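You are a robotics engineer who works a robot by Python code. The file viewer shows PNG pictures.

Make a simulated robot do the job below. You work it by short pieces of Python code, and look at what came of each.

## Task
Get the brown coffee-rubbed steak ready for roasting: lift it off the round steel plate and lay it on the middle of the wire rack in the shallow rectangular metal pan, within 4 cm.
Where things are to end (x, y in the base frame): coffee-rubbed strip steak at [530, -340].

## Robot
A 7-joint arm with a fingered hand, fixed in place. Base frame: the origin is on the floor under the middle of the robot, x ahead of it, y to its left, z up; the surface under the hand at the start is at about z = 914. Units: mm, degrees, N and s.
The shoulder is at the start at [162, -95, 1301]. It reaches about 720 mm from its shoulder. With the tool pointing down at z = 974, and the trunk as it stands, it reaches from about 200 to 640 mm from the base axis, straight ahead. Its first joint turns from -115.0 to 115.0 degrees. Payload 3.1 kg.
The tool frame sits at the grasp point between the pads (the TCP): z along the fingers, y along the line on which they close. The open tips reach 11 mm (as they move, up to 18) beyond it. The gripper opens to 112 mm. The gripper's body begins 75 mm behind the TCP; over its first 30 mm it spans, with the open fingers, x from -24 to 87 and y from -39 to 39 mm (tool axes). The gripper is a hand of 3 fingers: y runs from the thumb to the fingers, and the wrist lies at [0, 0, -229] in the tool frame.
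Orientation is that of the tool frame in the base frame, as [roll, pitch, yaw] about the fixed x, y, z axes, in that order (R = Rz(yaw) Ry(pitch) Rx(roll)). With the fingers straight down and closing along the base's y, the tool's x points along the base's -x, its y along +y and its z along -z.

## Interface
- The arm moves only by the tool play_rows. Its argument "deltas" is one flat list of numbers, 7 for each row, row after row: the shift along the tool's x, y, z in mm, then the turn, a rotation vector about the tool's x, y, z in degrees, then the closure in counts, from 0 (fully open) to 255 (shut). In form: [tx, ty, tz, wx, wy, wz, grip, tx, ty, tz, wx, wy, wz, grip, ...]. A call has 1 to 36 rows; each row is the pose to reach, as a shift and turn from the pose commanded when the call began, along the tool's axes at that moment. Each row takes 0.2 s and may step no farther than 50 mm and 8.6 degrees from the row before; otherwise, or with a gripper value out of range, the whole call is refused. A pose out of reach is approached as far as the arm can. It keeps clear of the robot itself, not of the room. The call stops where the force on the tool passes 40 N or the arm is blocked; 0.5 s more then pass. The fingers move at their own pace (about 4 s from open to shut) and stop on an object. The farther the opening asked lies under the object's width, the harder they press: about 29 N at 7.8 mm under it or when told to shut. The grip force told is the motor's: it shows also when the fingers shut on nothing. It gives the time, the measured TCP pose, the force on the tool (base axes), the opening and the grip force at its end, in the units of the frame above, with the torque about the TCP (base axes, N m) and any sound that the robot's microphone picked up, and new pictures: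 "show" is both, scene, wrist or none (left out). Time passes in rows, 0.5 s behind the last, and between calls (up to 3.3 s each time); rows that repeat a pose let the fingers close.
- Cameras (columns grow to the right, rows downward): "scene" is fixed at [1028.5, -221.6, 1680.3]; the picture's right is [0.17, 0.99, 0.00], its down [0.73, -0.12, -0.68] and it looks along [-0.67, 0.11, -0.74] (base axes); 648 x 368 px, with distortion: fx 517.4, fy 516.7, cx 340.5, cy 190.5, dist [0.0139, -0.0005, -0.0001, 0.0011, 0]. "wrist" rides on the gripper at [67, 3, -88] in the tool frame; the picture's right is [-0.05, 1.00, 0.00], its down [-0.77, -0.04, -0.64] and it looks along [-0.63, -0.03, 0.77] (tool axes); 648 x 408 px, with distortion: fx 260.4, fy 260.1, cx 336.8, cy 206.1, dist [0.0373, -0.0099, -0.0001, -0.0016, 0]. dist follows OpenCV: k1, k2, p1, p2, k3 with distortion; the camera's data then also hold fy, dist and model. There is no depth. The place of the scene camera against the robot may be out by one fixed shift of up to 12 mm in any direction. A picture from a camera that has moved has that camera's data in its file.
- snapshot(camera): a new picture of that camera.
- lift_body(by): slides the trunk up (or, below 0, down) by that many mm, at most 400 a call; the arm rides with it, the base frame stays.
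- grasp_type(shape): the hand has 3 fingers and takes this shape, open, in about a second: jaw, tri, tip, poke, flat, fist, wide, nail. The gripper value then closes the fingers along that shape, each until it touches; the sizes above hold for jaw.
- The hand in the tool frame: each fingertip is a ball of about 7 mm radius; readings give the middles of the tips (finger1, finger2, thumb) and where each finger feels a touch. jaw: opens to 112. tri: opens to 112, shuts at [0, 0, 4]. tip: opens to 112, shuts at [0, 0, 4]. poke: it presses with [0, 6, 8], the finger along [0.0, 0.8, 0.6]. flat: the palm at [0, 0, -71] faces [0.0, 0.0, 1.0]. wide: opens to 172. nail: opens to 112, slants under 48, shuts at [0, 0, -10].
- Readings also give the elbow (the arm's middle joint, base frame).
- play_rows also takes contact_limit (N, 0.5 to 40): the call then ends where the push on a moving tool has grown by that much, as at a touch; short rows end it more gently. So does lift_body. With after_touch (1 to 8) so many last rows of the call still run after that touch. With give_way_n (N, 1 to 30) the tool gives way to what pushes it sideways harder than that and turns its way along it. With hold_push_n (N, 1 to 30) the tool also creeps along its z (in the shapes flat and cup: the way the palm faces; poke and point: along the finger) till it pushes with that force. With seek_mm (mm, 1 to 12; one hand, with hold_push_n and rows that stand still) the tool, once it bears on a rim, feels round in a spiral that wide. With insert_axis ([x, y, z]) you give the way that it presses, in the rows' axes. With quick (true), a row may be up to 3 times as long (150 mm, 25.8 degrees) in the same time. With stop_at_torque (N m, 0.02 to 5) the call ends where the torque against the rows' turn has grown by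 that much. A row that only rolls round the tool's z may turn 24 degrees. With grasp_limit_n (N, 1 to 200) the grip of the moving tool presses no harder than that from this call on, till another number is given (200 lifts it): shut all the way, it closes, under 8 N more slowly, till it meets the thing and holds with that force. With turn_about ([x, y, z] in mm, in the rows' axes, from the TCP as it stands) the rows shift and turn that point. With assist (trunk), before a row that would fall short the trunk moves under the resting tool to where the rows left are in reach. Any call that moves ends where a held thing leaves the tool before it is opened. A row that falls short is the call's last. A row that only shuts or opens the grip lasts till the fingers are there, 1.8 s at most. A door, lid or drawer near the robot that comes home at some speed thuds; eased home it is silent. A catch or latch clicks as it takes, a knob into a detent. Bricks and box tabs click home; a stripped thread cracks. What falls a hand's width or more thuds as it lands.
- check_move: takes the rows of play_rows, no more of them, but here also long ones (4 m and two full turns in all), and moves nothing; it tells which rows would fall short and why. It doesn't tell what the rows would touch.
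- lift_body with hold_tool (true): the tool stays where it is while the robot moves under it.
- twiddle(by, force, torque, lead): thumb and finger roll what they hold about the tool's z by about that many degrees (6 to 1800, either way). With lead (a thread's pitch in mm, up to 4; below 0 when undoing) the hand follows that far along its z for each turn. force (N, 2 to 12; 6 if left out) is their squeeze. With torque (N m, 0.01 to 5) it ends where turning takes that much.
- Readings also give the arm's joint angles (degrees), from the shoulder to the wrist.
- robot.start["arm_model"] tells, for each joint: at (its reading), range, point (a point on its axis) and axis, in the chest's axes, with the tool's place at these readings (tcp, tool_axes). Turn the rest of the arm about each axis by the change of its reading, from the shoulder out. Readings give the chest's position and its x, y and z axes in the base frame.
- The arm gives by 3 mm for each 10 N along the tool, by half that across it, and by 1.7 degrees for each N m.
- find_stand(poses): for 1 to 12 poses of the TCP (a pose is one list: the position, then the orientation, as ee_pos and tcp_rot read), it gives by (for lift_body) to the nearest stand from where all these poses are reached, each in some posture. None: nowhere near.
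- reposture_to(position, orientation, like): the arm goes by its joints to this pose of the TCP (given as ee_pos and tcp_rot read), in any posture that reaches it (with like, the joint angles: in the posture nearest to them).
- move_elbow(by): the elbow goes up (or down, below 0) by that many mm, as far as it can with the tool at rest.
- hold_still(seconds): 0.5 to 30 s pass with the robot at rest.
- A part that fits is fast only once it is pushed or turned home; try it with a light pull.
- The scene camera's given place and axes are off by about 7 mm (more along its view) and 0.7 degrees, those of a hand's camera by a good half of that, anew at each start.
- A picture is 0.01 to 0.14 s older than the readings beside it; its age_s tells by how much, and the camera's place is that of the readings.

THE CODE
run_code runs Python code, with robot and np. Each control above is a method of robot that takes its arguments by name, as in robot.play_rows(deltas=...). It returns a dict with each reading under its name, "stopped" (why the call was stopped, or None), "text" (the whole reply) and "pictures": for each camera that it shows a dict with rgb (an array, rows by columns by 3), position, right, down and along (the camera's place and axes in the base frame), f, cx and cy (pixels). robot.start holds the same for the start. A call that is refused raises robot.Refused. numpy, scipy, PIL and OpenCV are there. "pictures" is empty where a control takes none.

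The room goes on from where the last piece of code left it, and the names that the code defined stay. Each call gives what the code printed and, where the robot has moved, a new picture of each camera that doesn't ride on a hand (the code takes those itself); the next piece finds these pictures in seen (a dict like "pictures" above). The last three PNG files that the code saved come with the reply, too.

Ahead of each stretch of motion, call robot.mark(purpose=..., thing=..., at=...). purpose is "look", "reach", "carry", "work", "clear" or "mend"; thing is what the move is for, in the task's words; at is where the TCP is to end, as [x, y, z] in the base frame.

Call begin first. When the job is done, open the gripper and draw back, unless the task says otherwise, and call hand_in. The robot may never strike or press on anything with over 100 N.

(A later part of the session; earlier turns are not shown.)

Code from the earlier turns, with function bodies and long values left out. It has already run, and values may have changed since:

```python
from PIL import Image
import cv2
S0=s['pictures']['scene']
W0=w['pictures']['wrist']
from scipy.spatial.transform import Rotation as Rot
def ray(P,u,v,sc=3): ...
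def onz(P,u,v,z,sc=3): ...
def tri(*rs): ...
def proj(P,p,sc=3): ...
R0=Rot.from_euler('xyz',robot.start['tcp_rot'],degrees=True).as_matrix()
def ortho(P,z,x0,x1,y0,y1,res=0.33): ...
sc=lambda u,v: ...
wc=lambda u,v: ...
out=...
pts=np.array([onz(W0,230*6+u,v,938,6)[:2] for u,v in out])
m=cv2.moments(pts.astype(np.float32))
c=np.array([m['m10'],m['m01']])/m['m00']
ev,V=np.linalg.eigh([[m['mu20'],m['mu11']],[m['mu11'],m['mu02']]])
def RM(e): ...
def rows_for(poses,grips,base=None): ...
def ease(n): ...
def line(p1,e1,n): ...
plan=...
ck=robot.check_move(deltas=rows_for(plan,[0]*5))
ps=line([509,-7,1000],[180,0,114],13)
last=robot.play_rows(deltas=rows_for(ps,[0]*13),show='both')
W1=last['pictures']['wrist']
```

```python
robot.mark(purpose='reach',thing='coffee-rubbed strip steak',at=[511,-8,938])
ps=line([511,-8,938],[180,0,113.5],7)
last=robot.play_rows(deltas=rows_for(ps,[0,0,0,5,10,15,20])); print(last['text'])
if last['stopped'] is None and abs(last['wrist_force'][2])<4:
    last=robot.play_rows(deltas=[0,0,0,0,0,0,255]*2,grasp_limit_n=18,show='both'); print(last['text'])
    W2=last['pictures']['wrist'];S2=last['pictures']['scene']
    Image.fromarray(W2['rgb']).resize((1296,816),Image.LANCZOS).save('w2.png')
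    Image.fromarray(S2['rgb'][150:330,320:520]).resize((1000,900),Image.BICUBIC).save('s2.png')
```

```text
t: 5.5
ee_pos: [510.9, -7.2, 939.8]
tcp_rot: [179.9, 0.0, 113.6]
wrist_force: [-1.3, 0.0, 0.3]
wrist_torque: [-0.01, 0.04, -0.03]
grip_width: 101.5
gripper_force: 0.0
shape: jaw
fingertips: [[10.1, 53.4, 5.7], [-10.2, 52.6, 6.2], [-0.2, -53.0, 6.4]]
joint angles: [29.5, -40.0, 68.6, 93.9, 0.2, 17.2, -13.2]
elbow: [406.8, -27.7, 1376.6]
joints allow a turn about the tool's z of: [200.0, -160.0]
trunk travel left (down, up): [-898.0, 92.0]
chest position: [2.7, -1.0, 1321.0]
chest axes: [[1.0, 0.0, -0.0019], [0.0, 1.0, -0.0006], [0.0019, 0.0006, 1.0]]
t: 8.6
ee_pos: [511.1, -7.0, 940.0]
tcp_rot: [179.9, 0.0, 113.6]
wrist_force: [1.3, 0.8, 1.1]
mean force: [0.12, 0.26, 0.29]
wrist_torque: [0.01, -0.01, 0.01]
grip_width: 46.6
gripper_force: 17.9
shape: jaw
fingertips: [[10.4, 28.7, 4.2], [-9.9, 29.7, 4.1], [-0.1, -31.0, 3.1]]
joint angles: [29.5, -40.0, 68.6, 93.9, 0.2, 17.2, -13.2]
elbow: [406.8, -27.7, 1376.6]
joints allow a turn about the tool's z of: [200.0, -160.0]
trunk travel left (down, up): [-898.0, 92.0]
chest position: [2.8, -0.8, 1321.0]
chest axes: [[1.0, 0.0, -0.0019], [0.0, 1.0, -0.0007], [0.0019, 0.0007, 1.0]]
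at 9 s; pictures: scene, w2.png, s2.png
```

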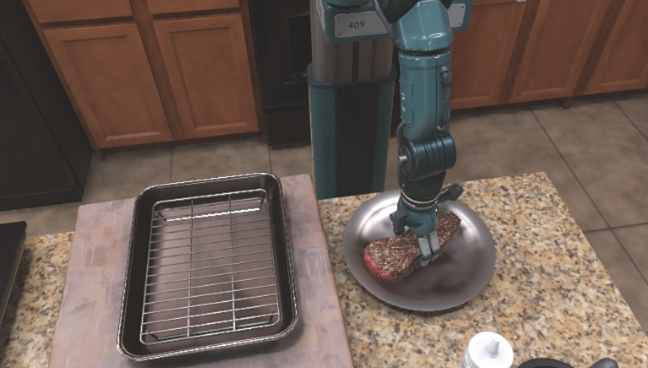

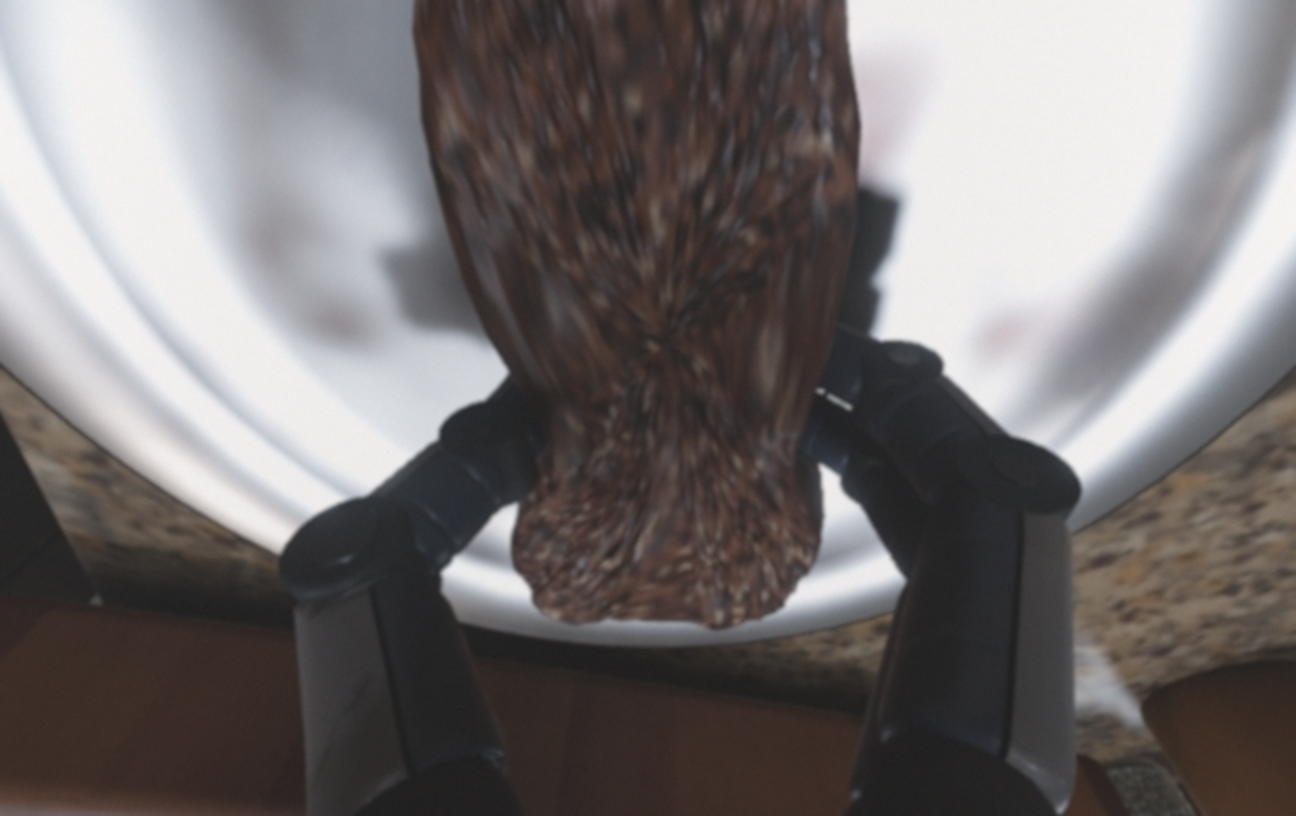

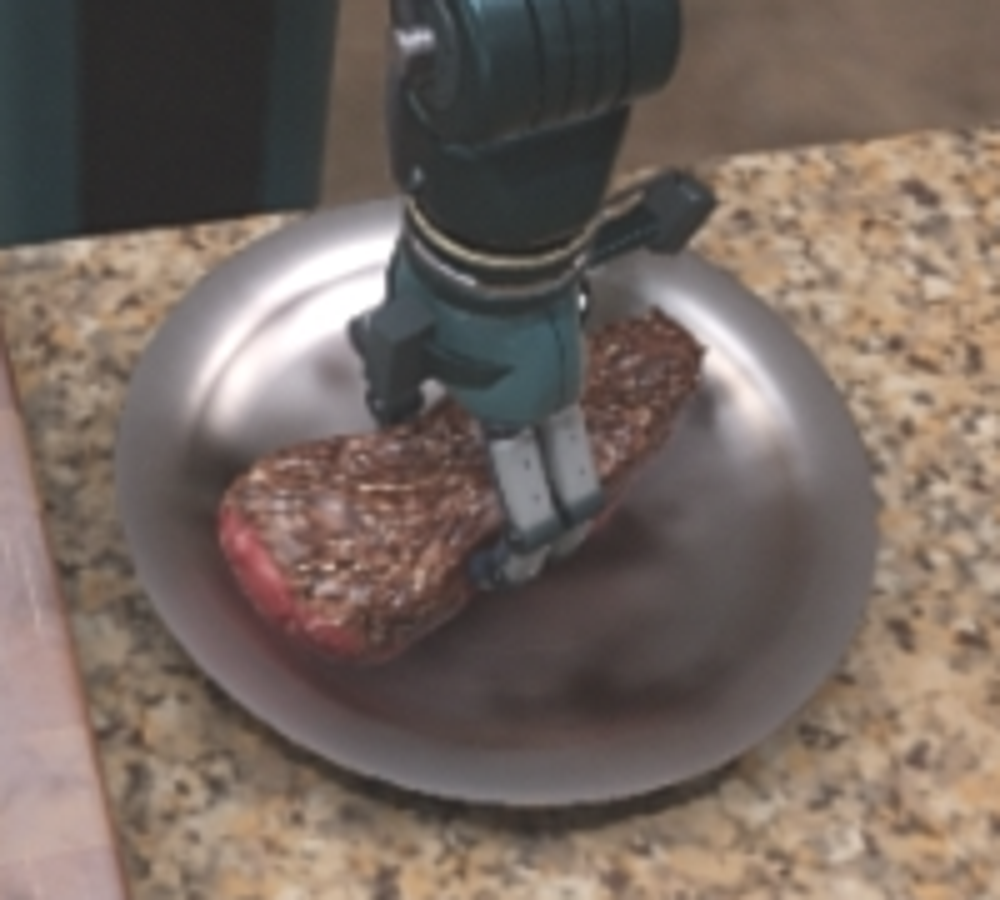

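```python
robot.mark(purpose='carry',thing='coffee-rubbed strip steak',at=[513,-25,1100])
p0=np.array(last['ee_pos']);Rg=RM(last['tcp_rot'])
ps=[(p0+np.array([2*s**3,-18*s**3,160*s]),Rot.from_euler('z',4*s**3,degrees=True)*Rg) for s in ease(11)]
last=robot.play_rows(deltas=rows_for(ps,[255]*11),show='both'); print(last['text'])
W3=last['pictures']['wrist'];S3=last['pictures']['scene']
Image.fromarray(W3['rgb']).resize((1296,816),Image.LANCZOS).save('w2.png')
Image.fromarray(S3['rgb'][100:330,320:520]).resize((1000,1150),Image.BICUBIC).save('s2.png')
```

```text
t: 10.4
ee_pos: [510.2, -14.6, 1057.8]
tcp_rot: [-180.0, -0.1, 115.0]
wrist_force: [0.7, 0.5, -0.5]
wrist_torque: [0.0, -0.02, 0.0]
grip_width: 11.4
gripper_force: 0.1
shape: jaw
fingertips: [[9.8, 9.1, 4.0], [-10.2, 10.0, 4.7], [0.0, -10.6, 2.2]]
joint angles: [31.7, -41.5, 44.6, 104.5, 0.4, 30.7, -15.6]
elbow: [366.3, -39.9, 1466.0]
joints allow a turn about the tool's z of: [200.0, -160.0]
trunk travel left (down, up): [-898.0, 92.0]
chest position: [2.3, -1.3, 1321.0]
chest axes: [[1.0, 0.0, -0.0016], [0.0, 1.0, -0.0004], [0.0016, 0.0004, 1.0]]
stopped in row 8: the held thing left the tool; the commanded pose is now the measured one
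at 11 s; pictures: scene, w2.png, s2.png
```

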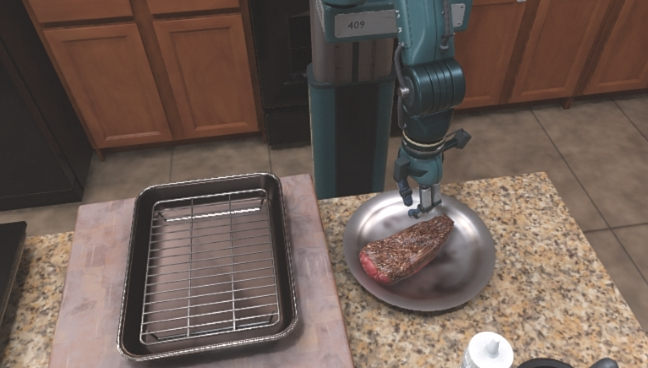

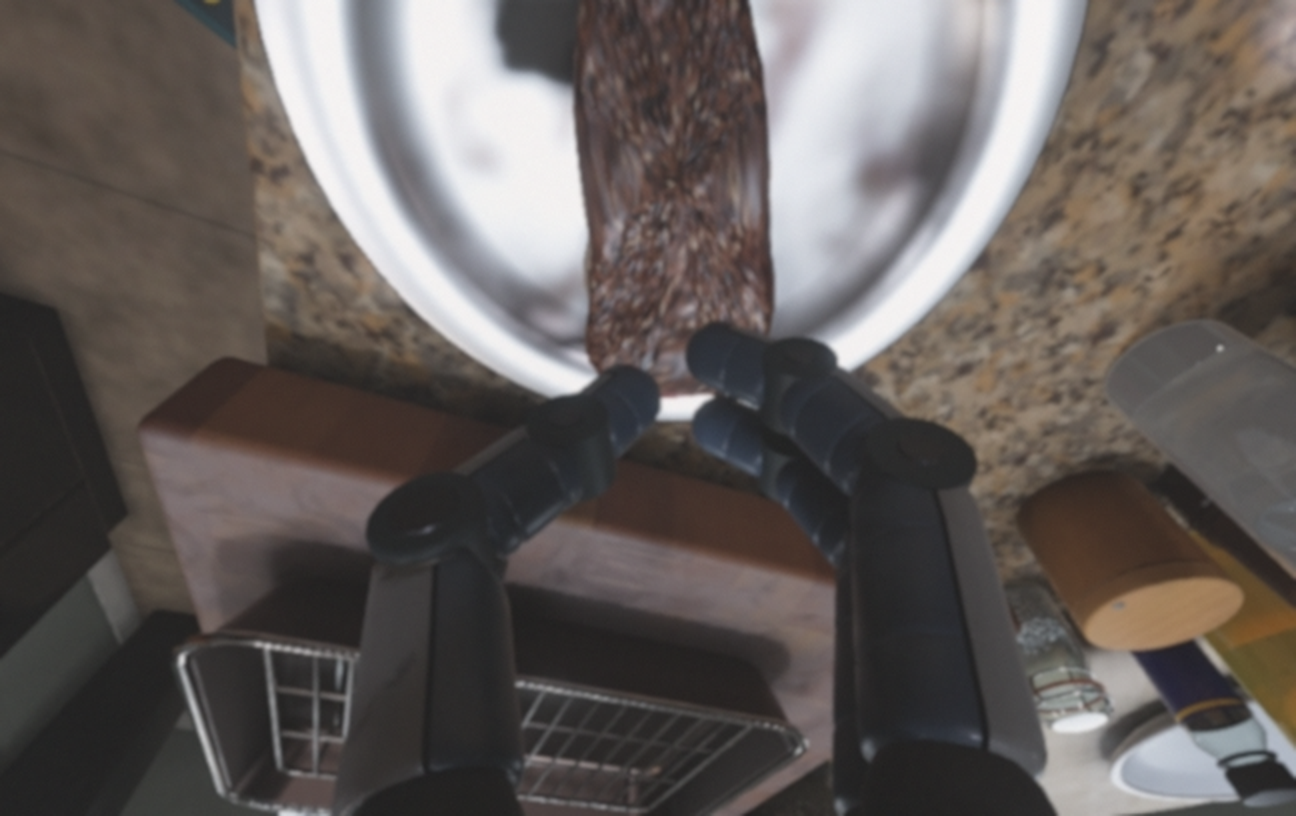

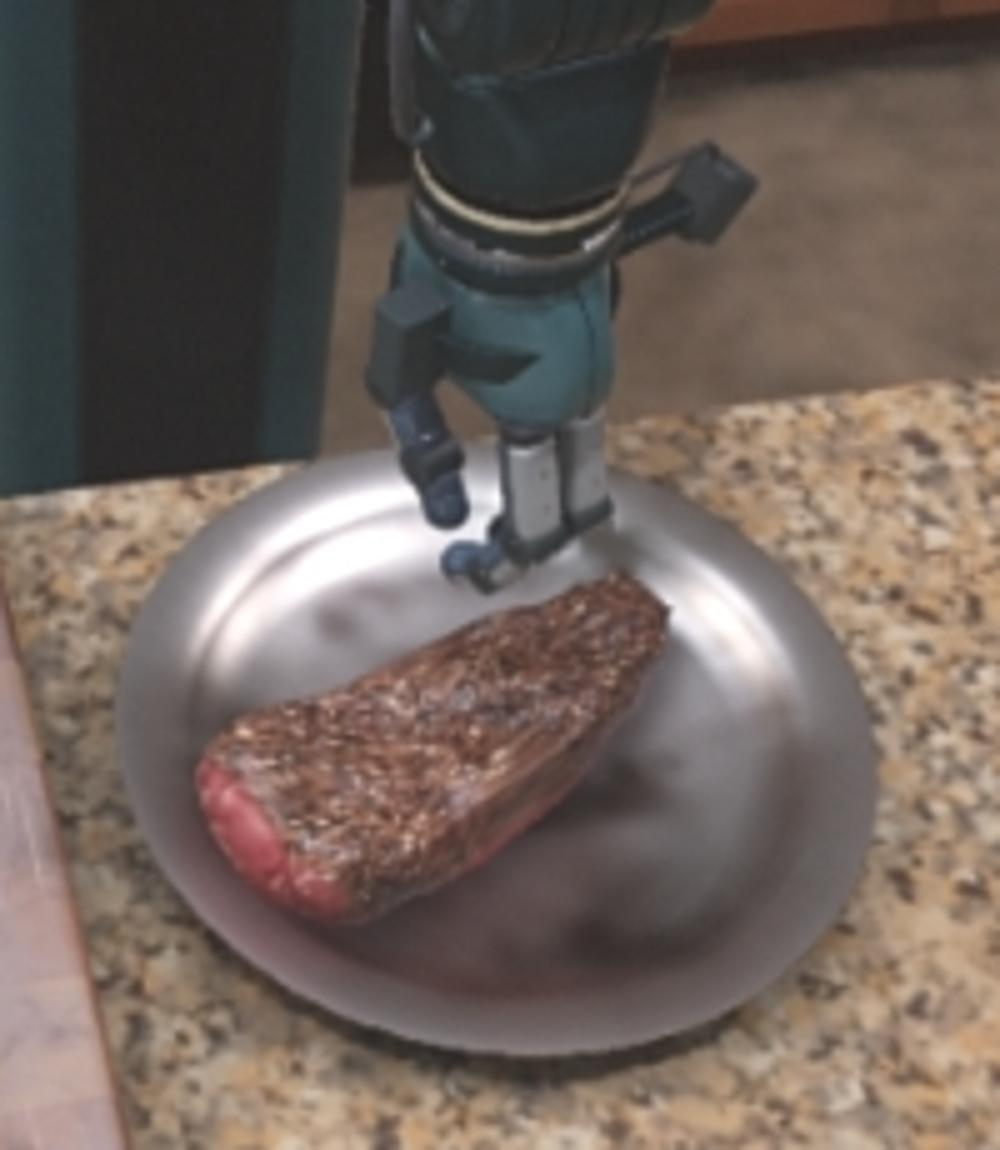

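```python
S4=robot.snapshot(camera='scene')['pictures']['scene'];W4=robot.snapshot(camera='wrist')['pictures']['wrist']
Image.fromarray(np.hstack([ortho(P,942,360,650,-140,150) for P in (S4,W4)])).save('o.png')
# stains on the plate floor
print('stain1',tri(sc(455,437),wc(505,472)))
print('stain2',tri(wc(760,1075),ray(W1,1395,365),ray(W2,1005,335,2)))
print('stain1b',tri(wc(505,472),ray(W2,335,322,2)))
print('centre top',tri(ray(W1,1012,347),ray(S0,330*8+735,170*8+612,8)))
print('dark spot',tri(ray(W1,975,185),wc(790,772)))
# mirror image of thumb
pt=np.array([508,-8.9,999.6])+RM([-179.7,.2,114.1]).apply([-0.7,-63.2,3.8])
q=tri(ray(W1,660,280),(pt,np.array([0,0,1.])));print(q,(q[0][2]+pt[2])/2)
Image.fromarray(S4['rgb'][190:300,340:470]).resize((1300,1100),Image.BICUBIC).save('s2.png')
```

```text
stain1 (array([438. , -31.4, 917.4]), [2.1, 2.1])
stain2 (array([588. ,  22.4, 917.2]), [1.7, 0.7, 1.5])
stain1b (array([437.5, -28.7, 920.3]), [0.6, 0.6])
centre top (array([508.2,   7.1, 938.5]), [5.7, 5.7])
dark spot (array([489.1,  28. , 954.9]), [0.7, 0.7])
(array([441.5, -29.2, 908.2]), [10.9, 10.9]) 952.1667147970722
at 11 s; pictures: o.png, s2.png
```

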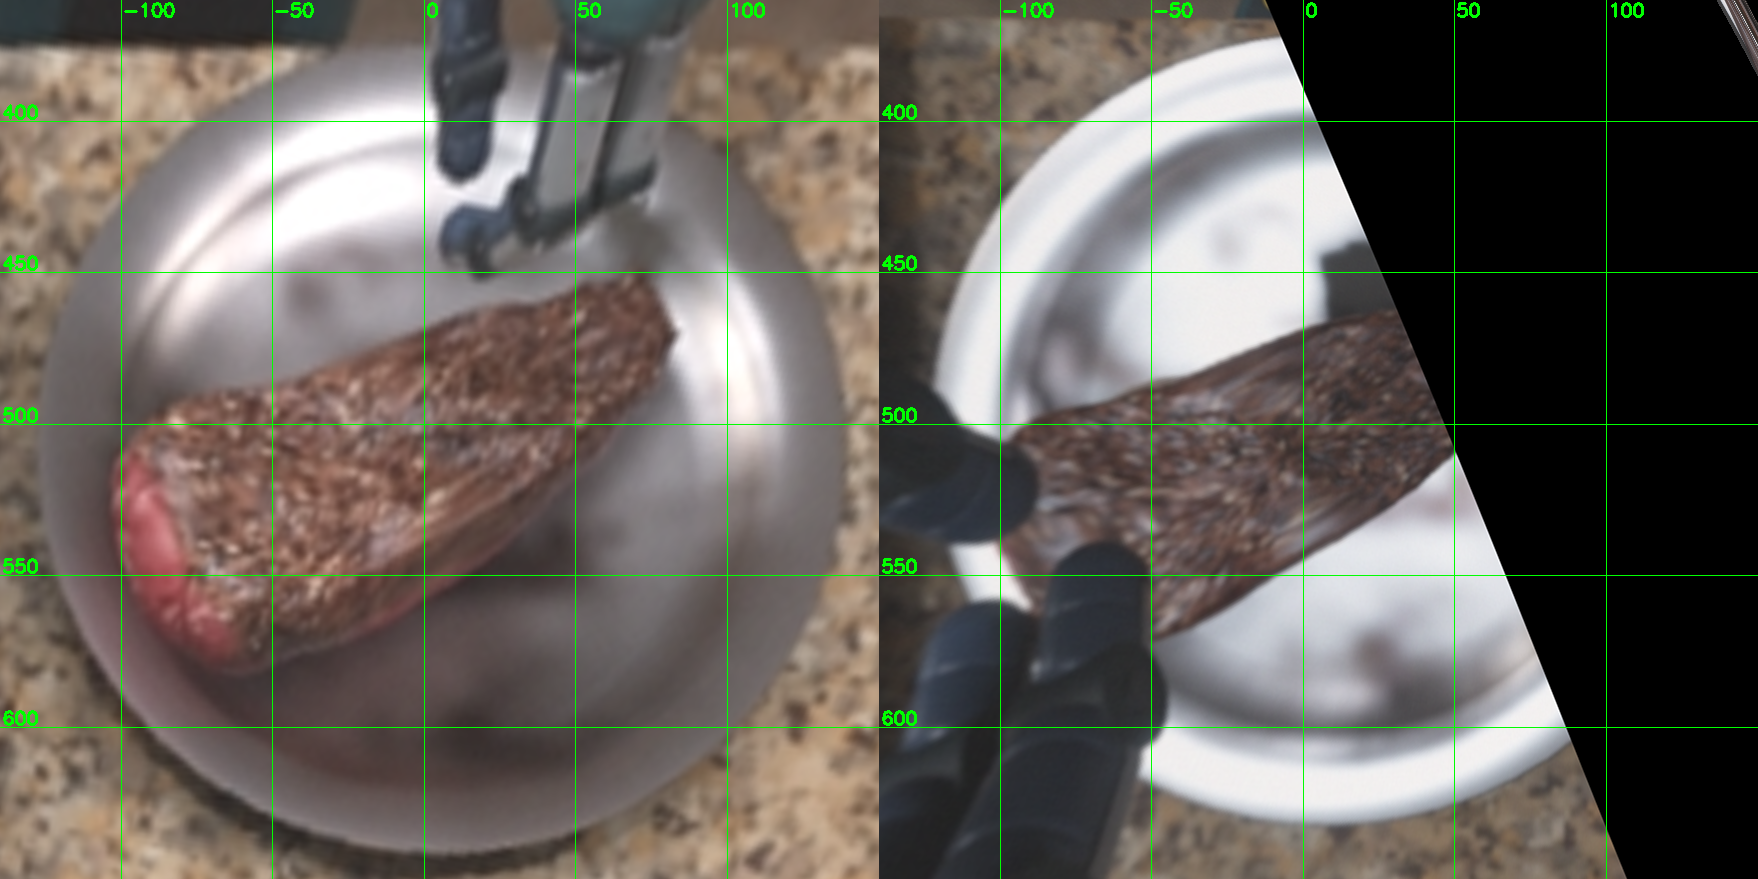

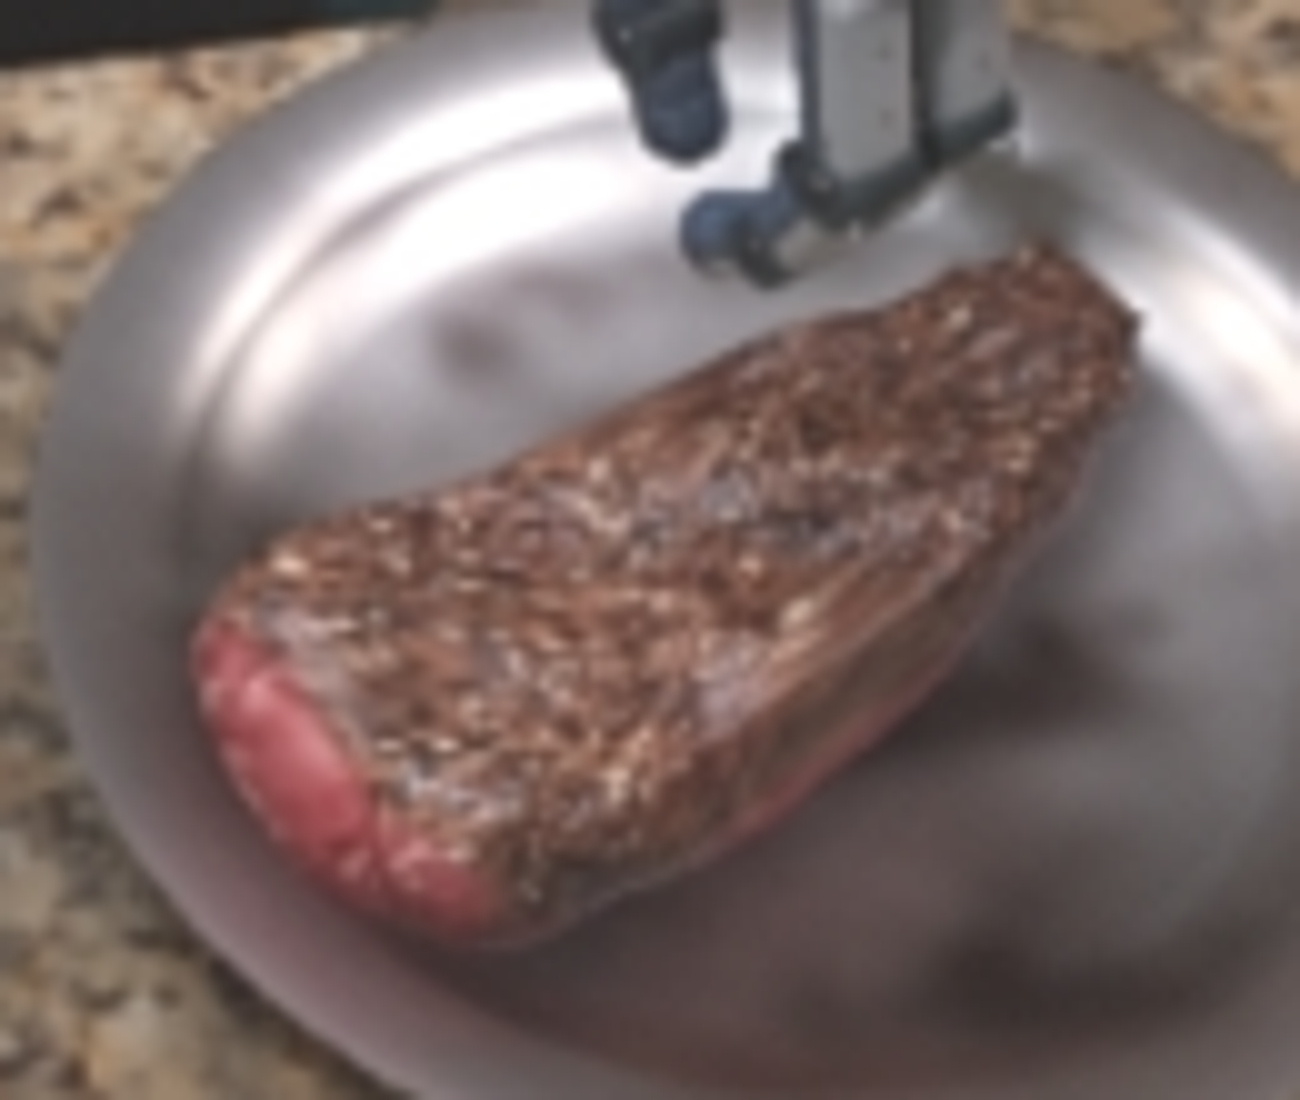

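```python
robot.mark(purpose='mend',thing='coffee-rubbed strip steak',at=[513,-18,930])
ps=line([513,-18,976],[180,0,113],12)
last=robot.play_rows(deltas=rows_for(ps,[20]*12)); print(last['ee_pos'],last['grip_width'],last['stopped'])
if last['grip_width']>94 and last['stopped'] is None:
    p0=np.array(last['ee_pos'])
    ps=[(p0+(np.array([513,-18,925])-p0)*s,RM([180,0,113])) for s in np.linspace(0,1,12)[1:]]
    last=robot.play_rows(deltas=rows_for(ps,[20]*11),contact_limit=3,show='both'); print(last['text'])
    W5=last['pictures']['wrist'];S5=last['pictures']['scene']
    Image.fromarray(W5['rgb']).resize((1296,816),Image.LANCZOS).save('w2.png')
    Image.fromarray(S5['rgb'][150:330,320:520]).resize((1000,900),Image.BICUBIC).save('s2.png')
```

```text
[514.7, -18.6, 976.0] 102.2 None
t: 16.3
ee_pos: [512.0, -16.7, 928.0]
tcp_rot: [179.8, -0.4, 112.9]
wrist_force: [0.2, -0.3, 1.0]
wrist_torque: [-0.02, 0.05, -0.01]
grip_width: 103.4
gripper_force: 0.0
shape: jaw
fingertips: [[9.6, 59.1, 4.6], [-9.7, 58.1, 4.5], [-0.3, -59.4, 3.5]]
touch: [-, -, [-0.2, -60.2, 9.9]]
joint angles: [28.5, -36.7, 71.0, 92.3, 1.4, 16.5, -16.2]
elbow: [415.3, -31.6, 1364.1]
joints allow a turn about the tool's z of: [200.0, -160.0]
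trunk travel left (down, up): [-898.0, 92.0]
chest position: [2.7, -1.0, 1320.9]
chest axes: [[1.0, 0.0, -0.0019], [0.0, 1.0, -0.0006], [0.0019, 0.0006, 1.0]]
stopped in row 11: the force on the tool changed by as much as was asked; the commanded pose now lies on the row's line, as far along as the tool got
at 16 s; pictures: scene, w2.png, s2.png
```

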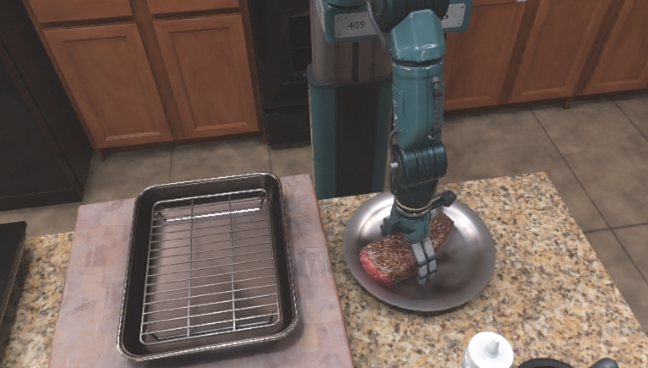

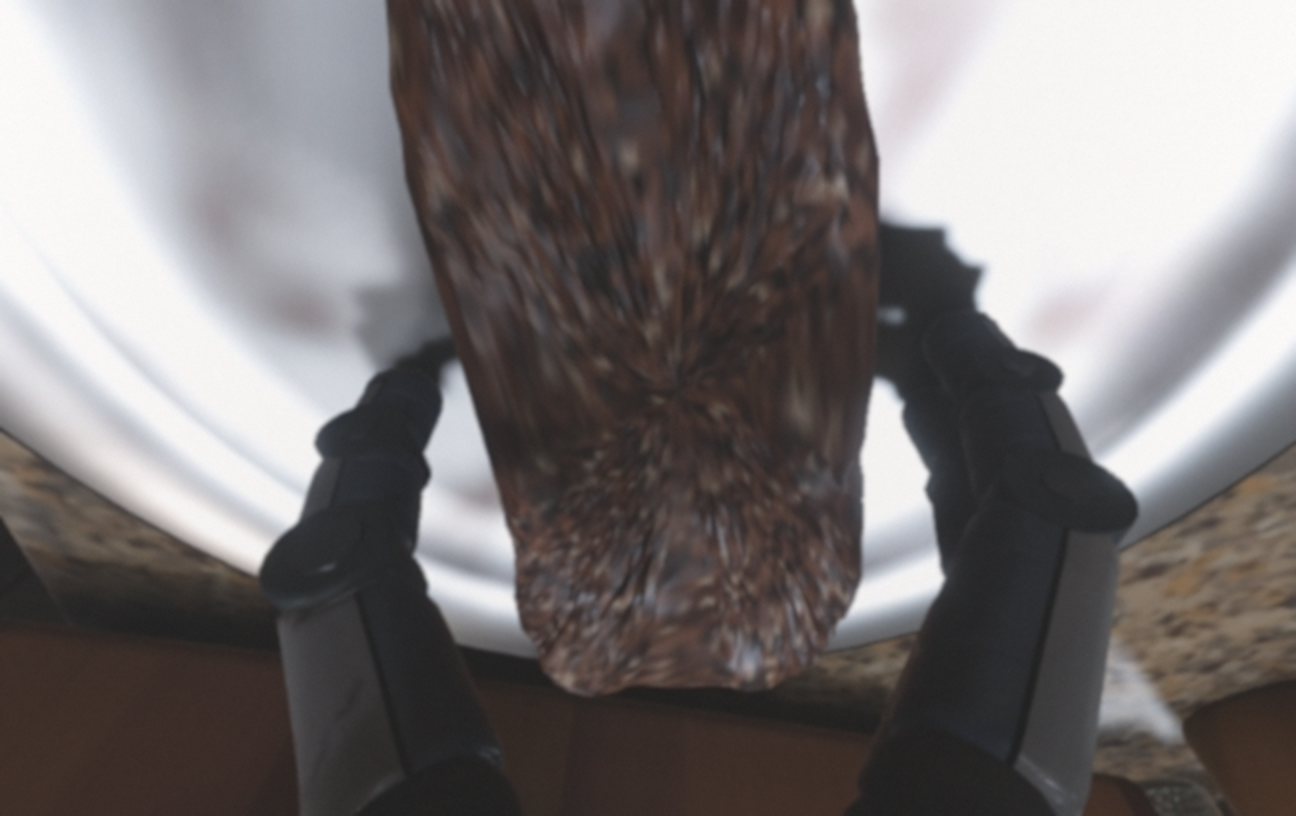

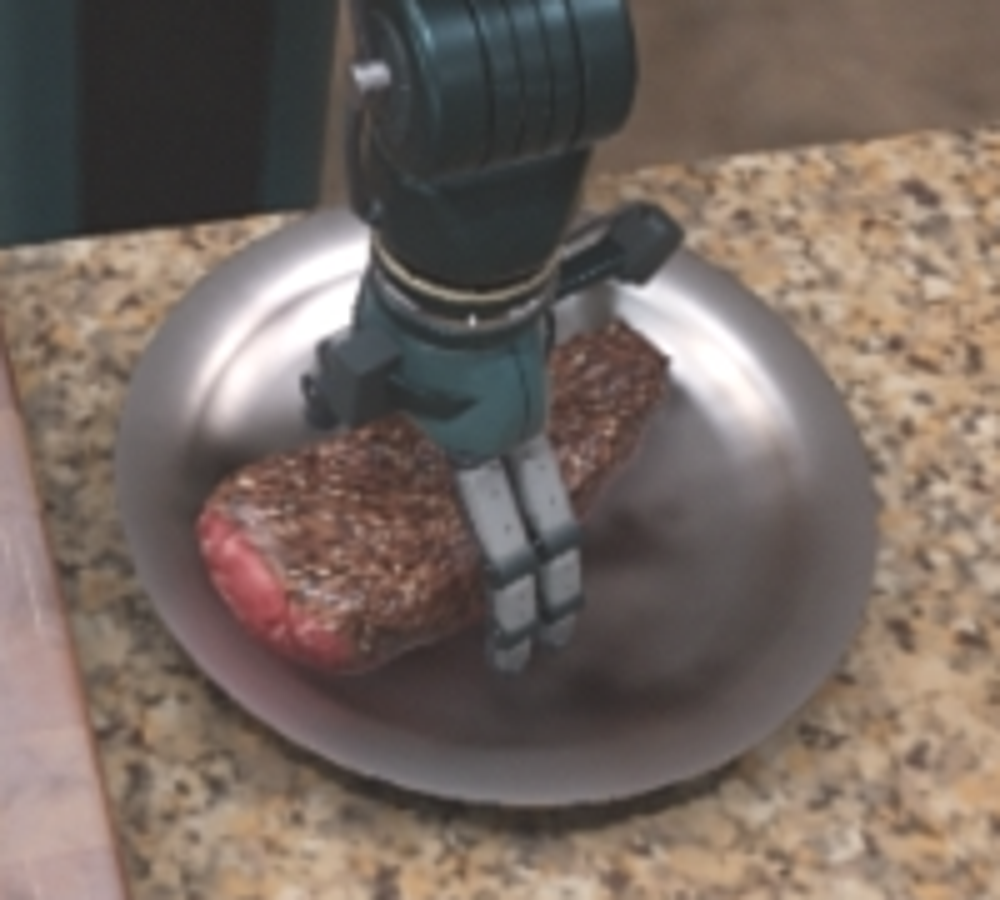

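```python
last=robot.play_rows(deltas=[0,0,-1.5,0,0,0,40]+[0,0,-1.5,0,0,0,255]*2,grasp_limit_n=18,show='both'); print(last['text'])
def sv():
    W=last['pictures']['wrist'];S=last['pictures']['scene']
    Image.fromarray(W['rgb']).resize((1296,816),Image.LANCZOS).save('w2.png')
    u,v=proj(S,last['ee_pos'],1)[0].astype(int)
    Image.fromarray(S['rgb'][max(v-90,0):v+90,u-100:u+100]).resize((1000,900),Image.BICUBIC).save('s2.png')
    return S,W
S6,W6=sv()
```

```text
t: 17.4
ee_pos: [513.1, -15.9, 931.5]
tcp_rot: [179.7, -0.4, 112.9]
wrist_force: [0.8, 0.6, 3.1]
mean force: [-0.66, -0.21, 6.68]
wrist_torque: [0.05, -0.12, 0.01]
grip_width: 71.6
gripper_force: 17.9
shape: jaw
fingertips: [[9.8, 39.1, 6.5], [-10.0, 39.3, 5.6], [-0.4, -36.5, 4.5]]
touch: [[8.3, 40.5, 13.3], [-11.4, 42.1, 12.6], [-2.6, -40.3, 13.4]]
joint angles: [28.5, -36.7, 70.5, 92.5, 1.5, 16.7, -16.3]
elbow: [413.6, -32.3, 1370.0]
joints allow a turn about the tool's z of: [200.0, -160.0]
trunk travel left (down, up): [-898.0, 92.0]
chest position: [2.4, 0.9, 1320.0]
chest axes: [[1.0, 0.0, -0.0014], [0.0, 1.0, -0.0007], [0.0014, 0.0007, 1.0]]
at 18 s; pictures: scene, w2.png, s2.png
```

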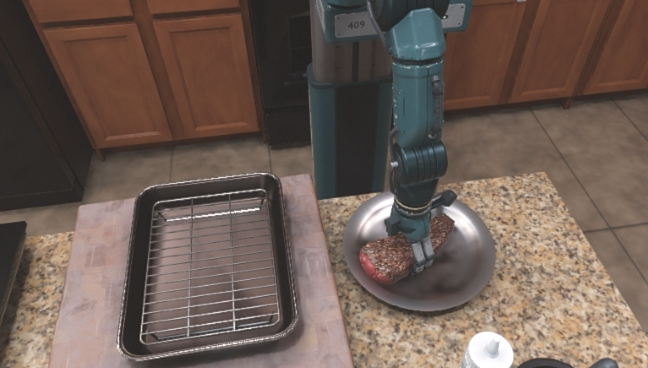

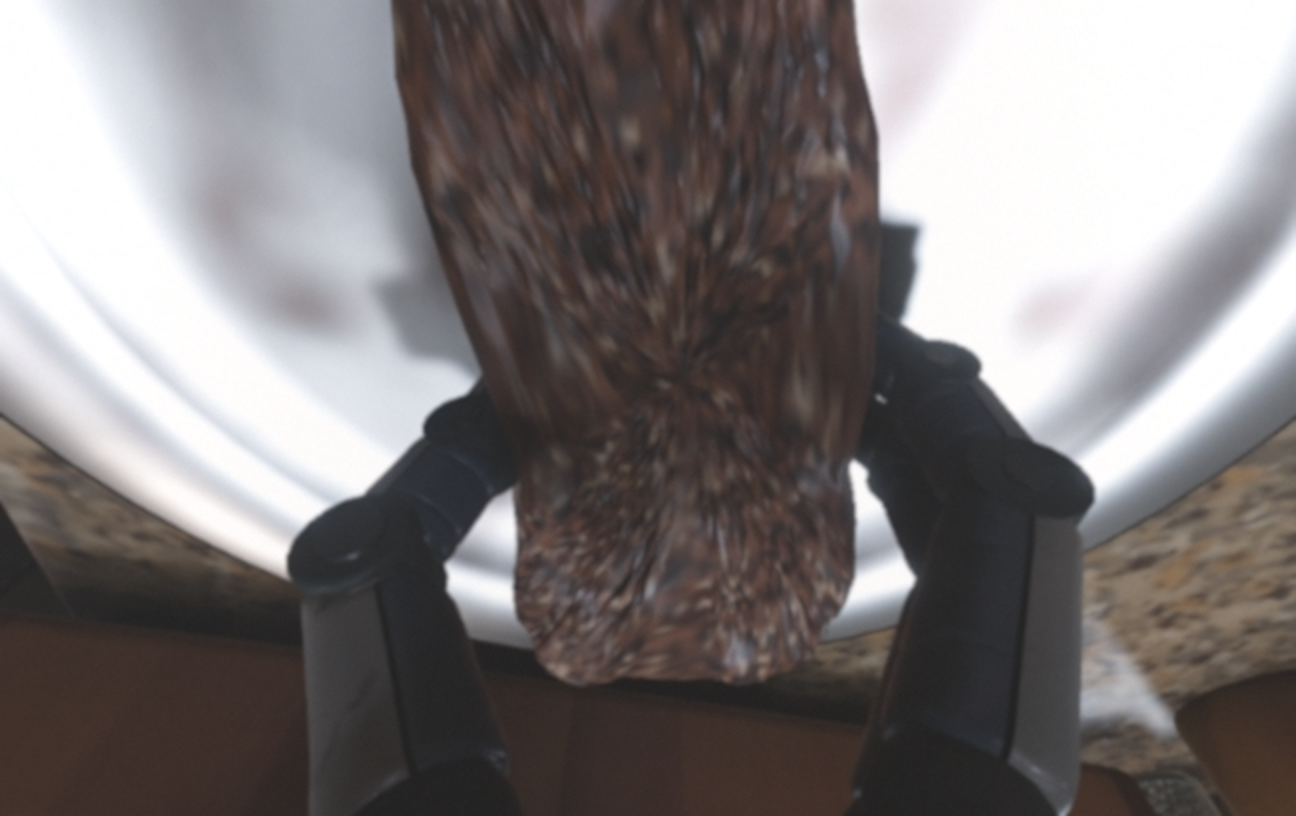

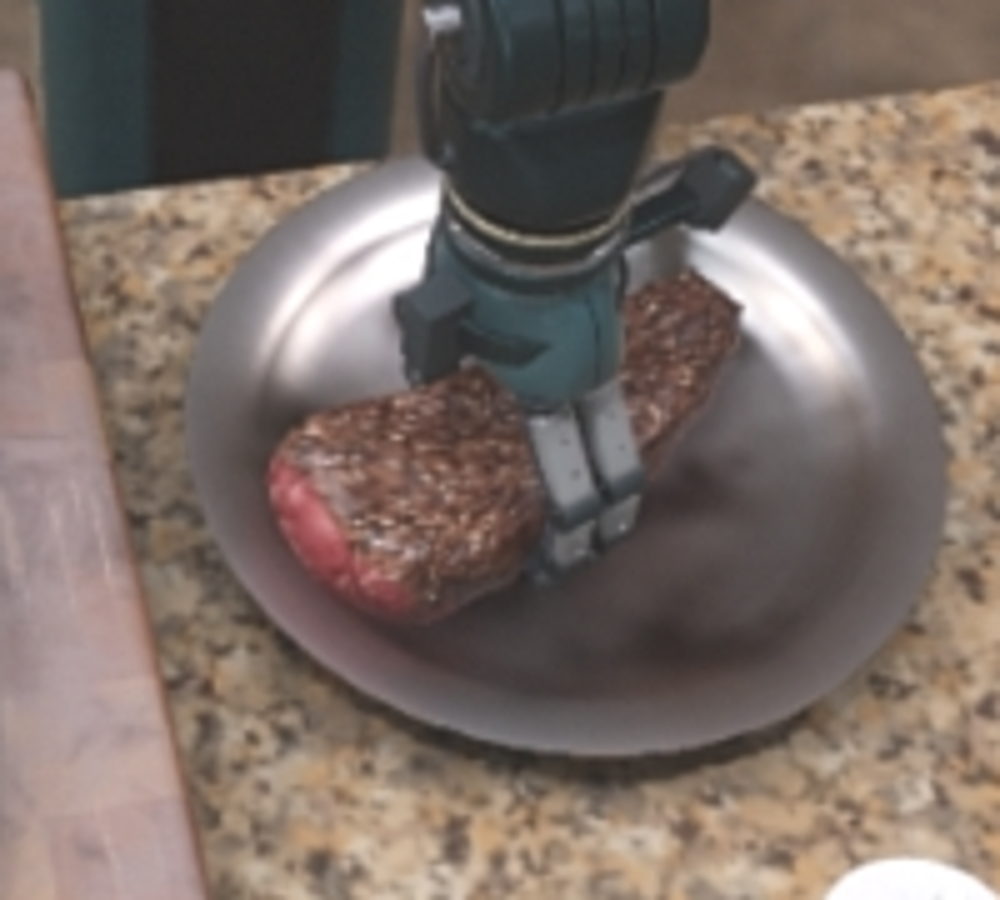

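```python
last=robot.play_rows(deltas=[0,0,-0.5,0,0,0,255, 0,0,-1.0,0,0,0,255, 0,0,-1.3,0,0,0,255, 0,0,-1.5,0,0,0,255],show='both'); print(last['text'])
S7,W7=sv()
```

```text
t: 19.7
ee_pos: [512.9, -17.0, 929.6]
tcp_rot: [179.8, -0.4, 112.9]
wrist_force: [0.2, -0.7, -3.3]
wrist_torque: [-0.01, 0.01, 0.01]
grip_width: 29.9
gripper_force: 18.2
shape: jaw
fingertips: [[9.4, 20.2, 3.3], [-10.8, 20.4, 3.8], [0.6, -19.6, 0.6]]
joint angles: [28.6, -36.8, 70.6, 92.8, 1.4, 16.5, -16.1]
elbow: [413.0, -32.8, 1368.7]
joints allow a turn about the tool's z of: [200.0, -160.0]
trunk travel left (down, up): [-898.0, 92.0]
chest position: [2.5, 0.2, 1320.6]
chest axes: [[1.0, 0.0, -0.0023], [0.0, 1.0, -0.0006], [0.0023, 0.0006, 1.0]]
at 20 s; pictures: scene, w2.png, s2.png
```

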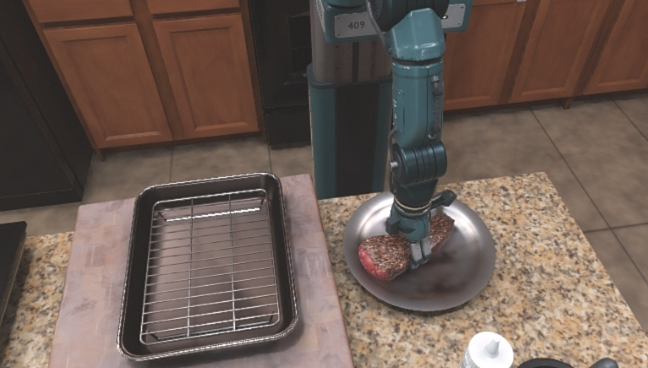

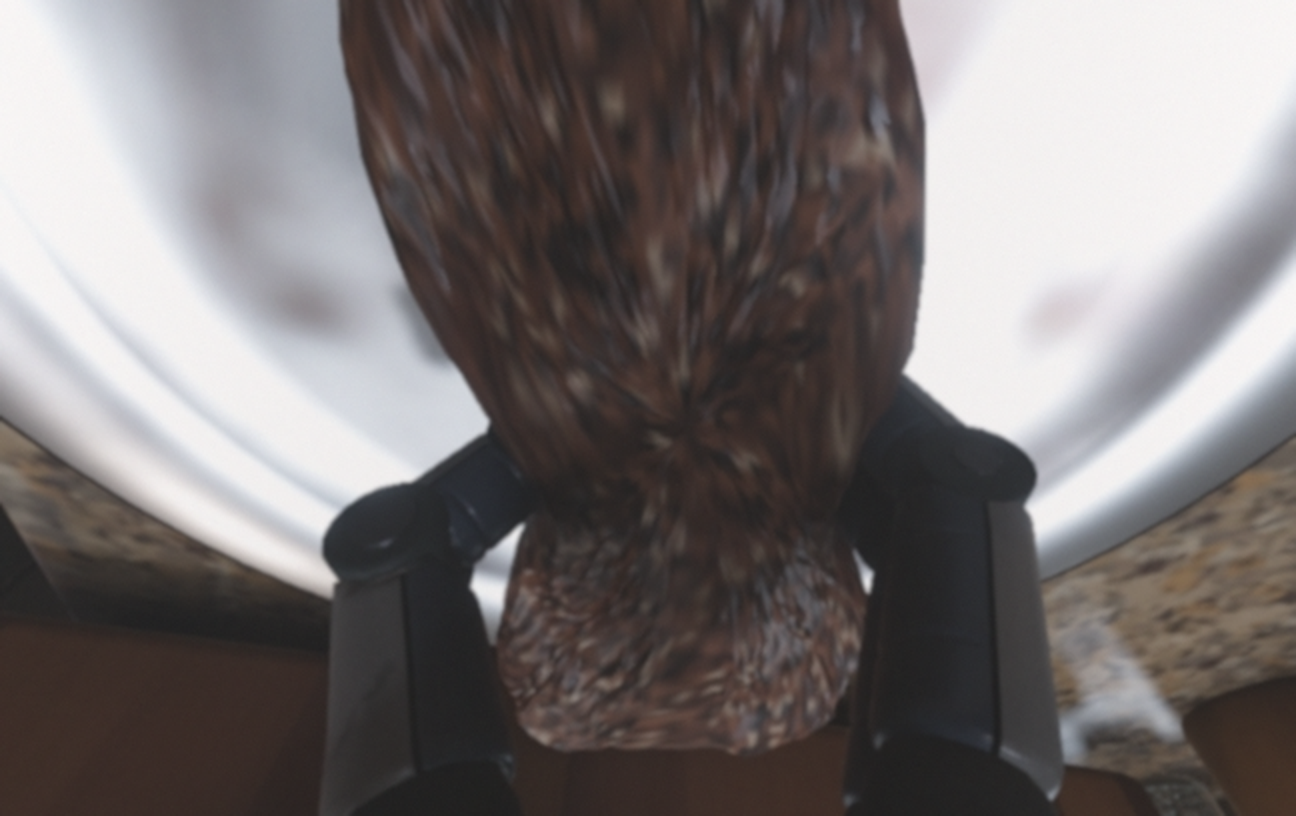

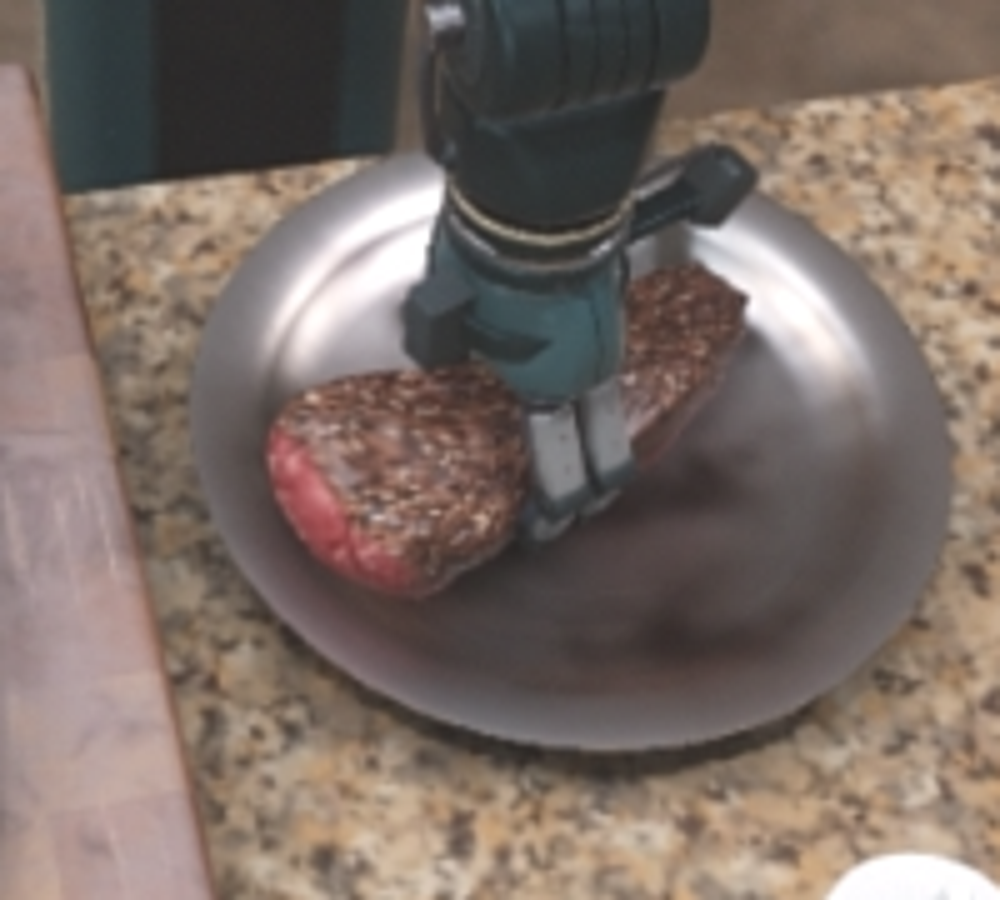

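```python
robot.mark(purpose='carry',thing='coffee-rubbed strip steak',at=[513,-17,980])
ps=line([513,-17,980],[180,0,113],8)
last=robot.play_rows(deltas=rows_for(ps,[255]*8),show='both'); print(last['text'])
S8,W8=sv()
```

```text
t: 21.8
ee_pos: [511.3, -17.2, 982.4]
tcp_rot: [180.0, 0.2, 113.1]
wrist_force: [-0.6, -0.8, -2.7]
wrist_torque: [0.02, -0.05, 0.02]
grip_width: 22.3
gripper_force: 18.1
shape: jaw
fingertips: [[9.4, 13.8, 3.2], [-10.2, 13.9, 3.0], [0.4, -13.7, 1.0]]
joint angles: [29.2, -38.0, 59.2, 100.2, -0.5, 20.6, -13.7]
elbow: [403.2, -36.5, 1412.4]
joints allow a turn about the tool's z of: [200.0, -160.0]
trunk travel left (down, up): [-898.0, 92.0]
chest position: [2.4, 0.2, 1320.6]
chest axes: [[1.0, 0.0, -0.0023], [0.0, 1.0, -0.0005], [0.0023, 0.0005, 1.0]]
at 22 s; pictures: scene, w2.png, s2.png
```

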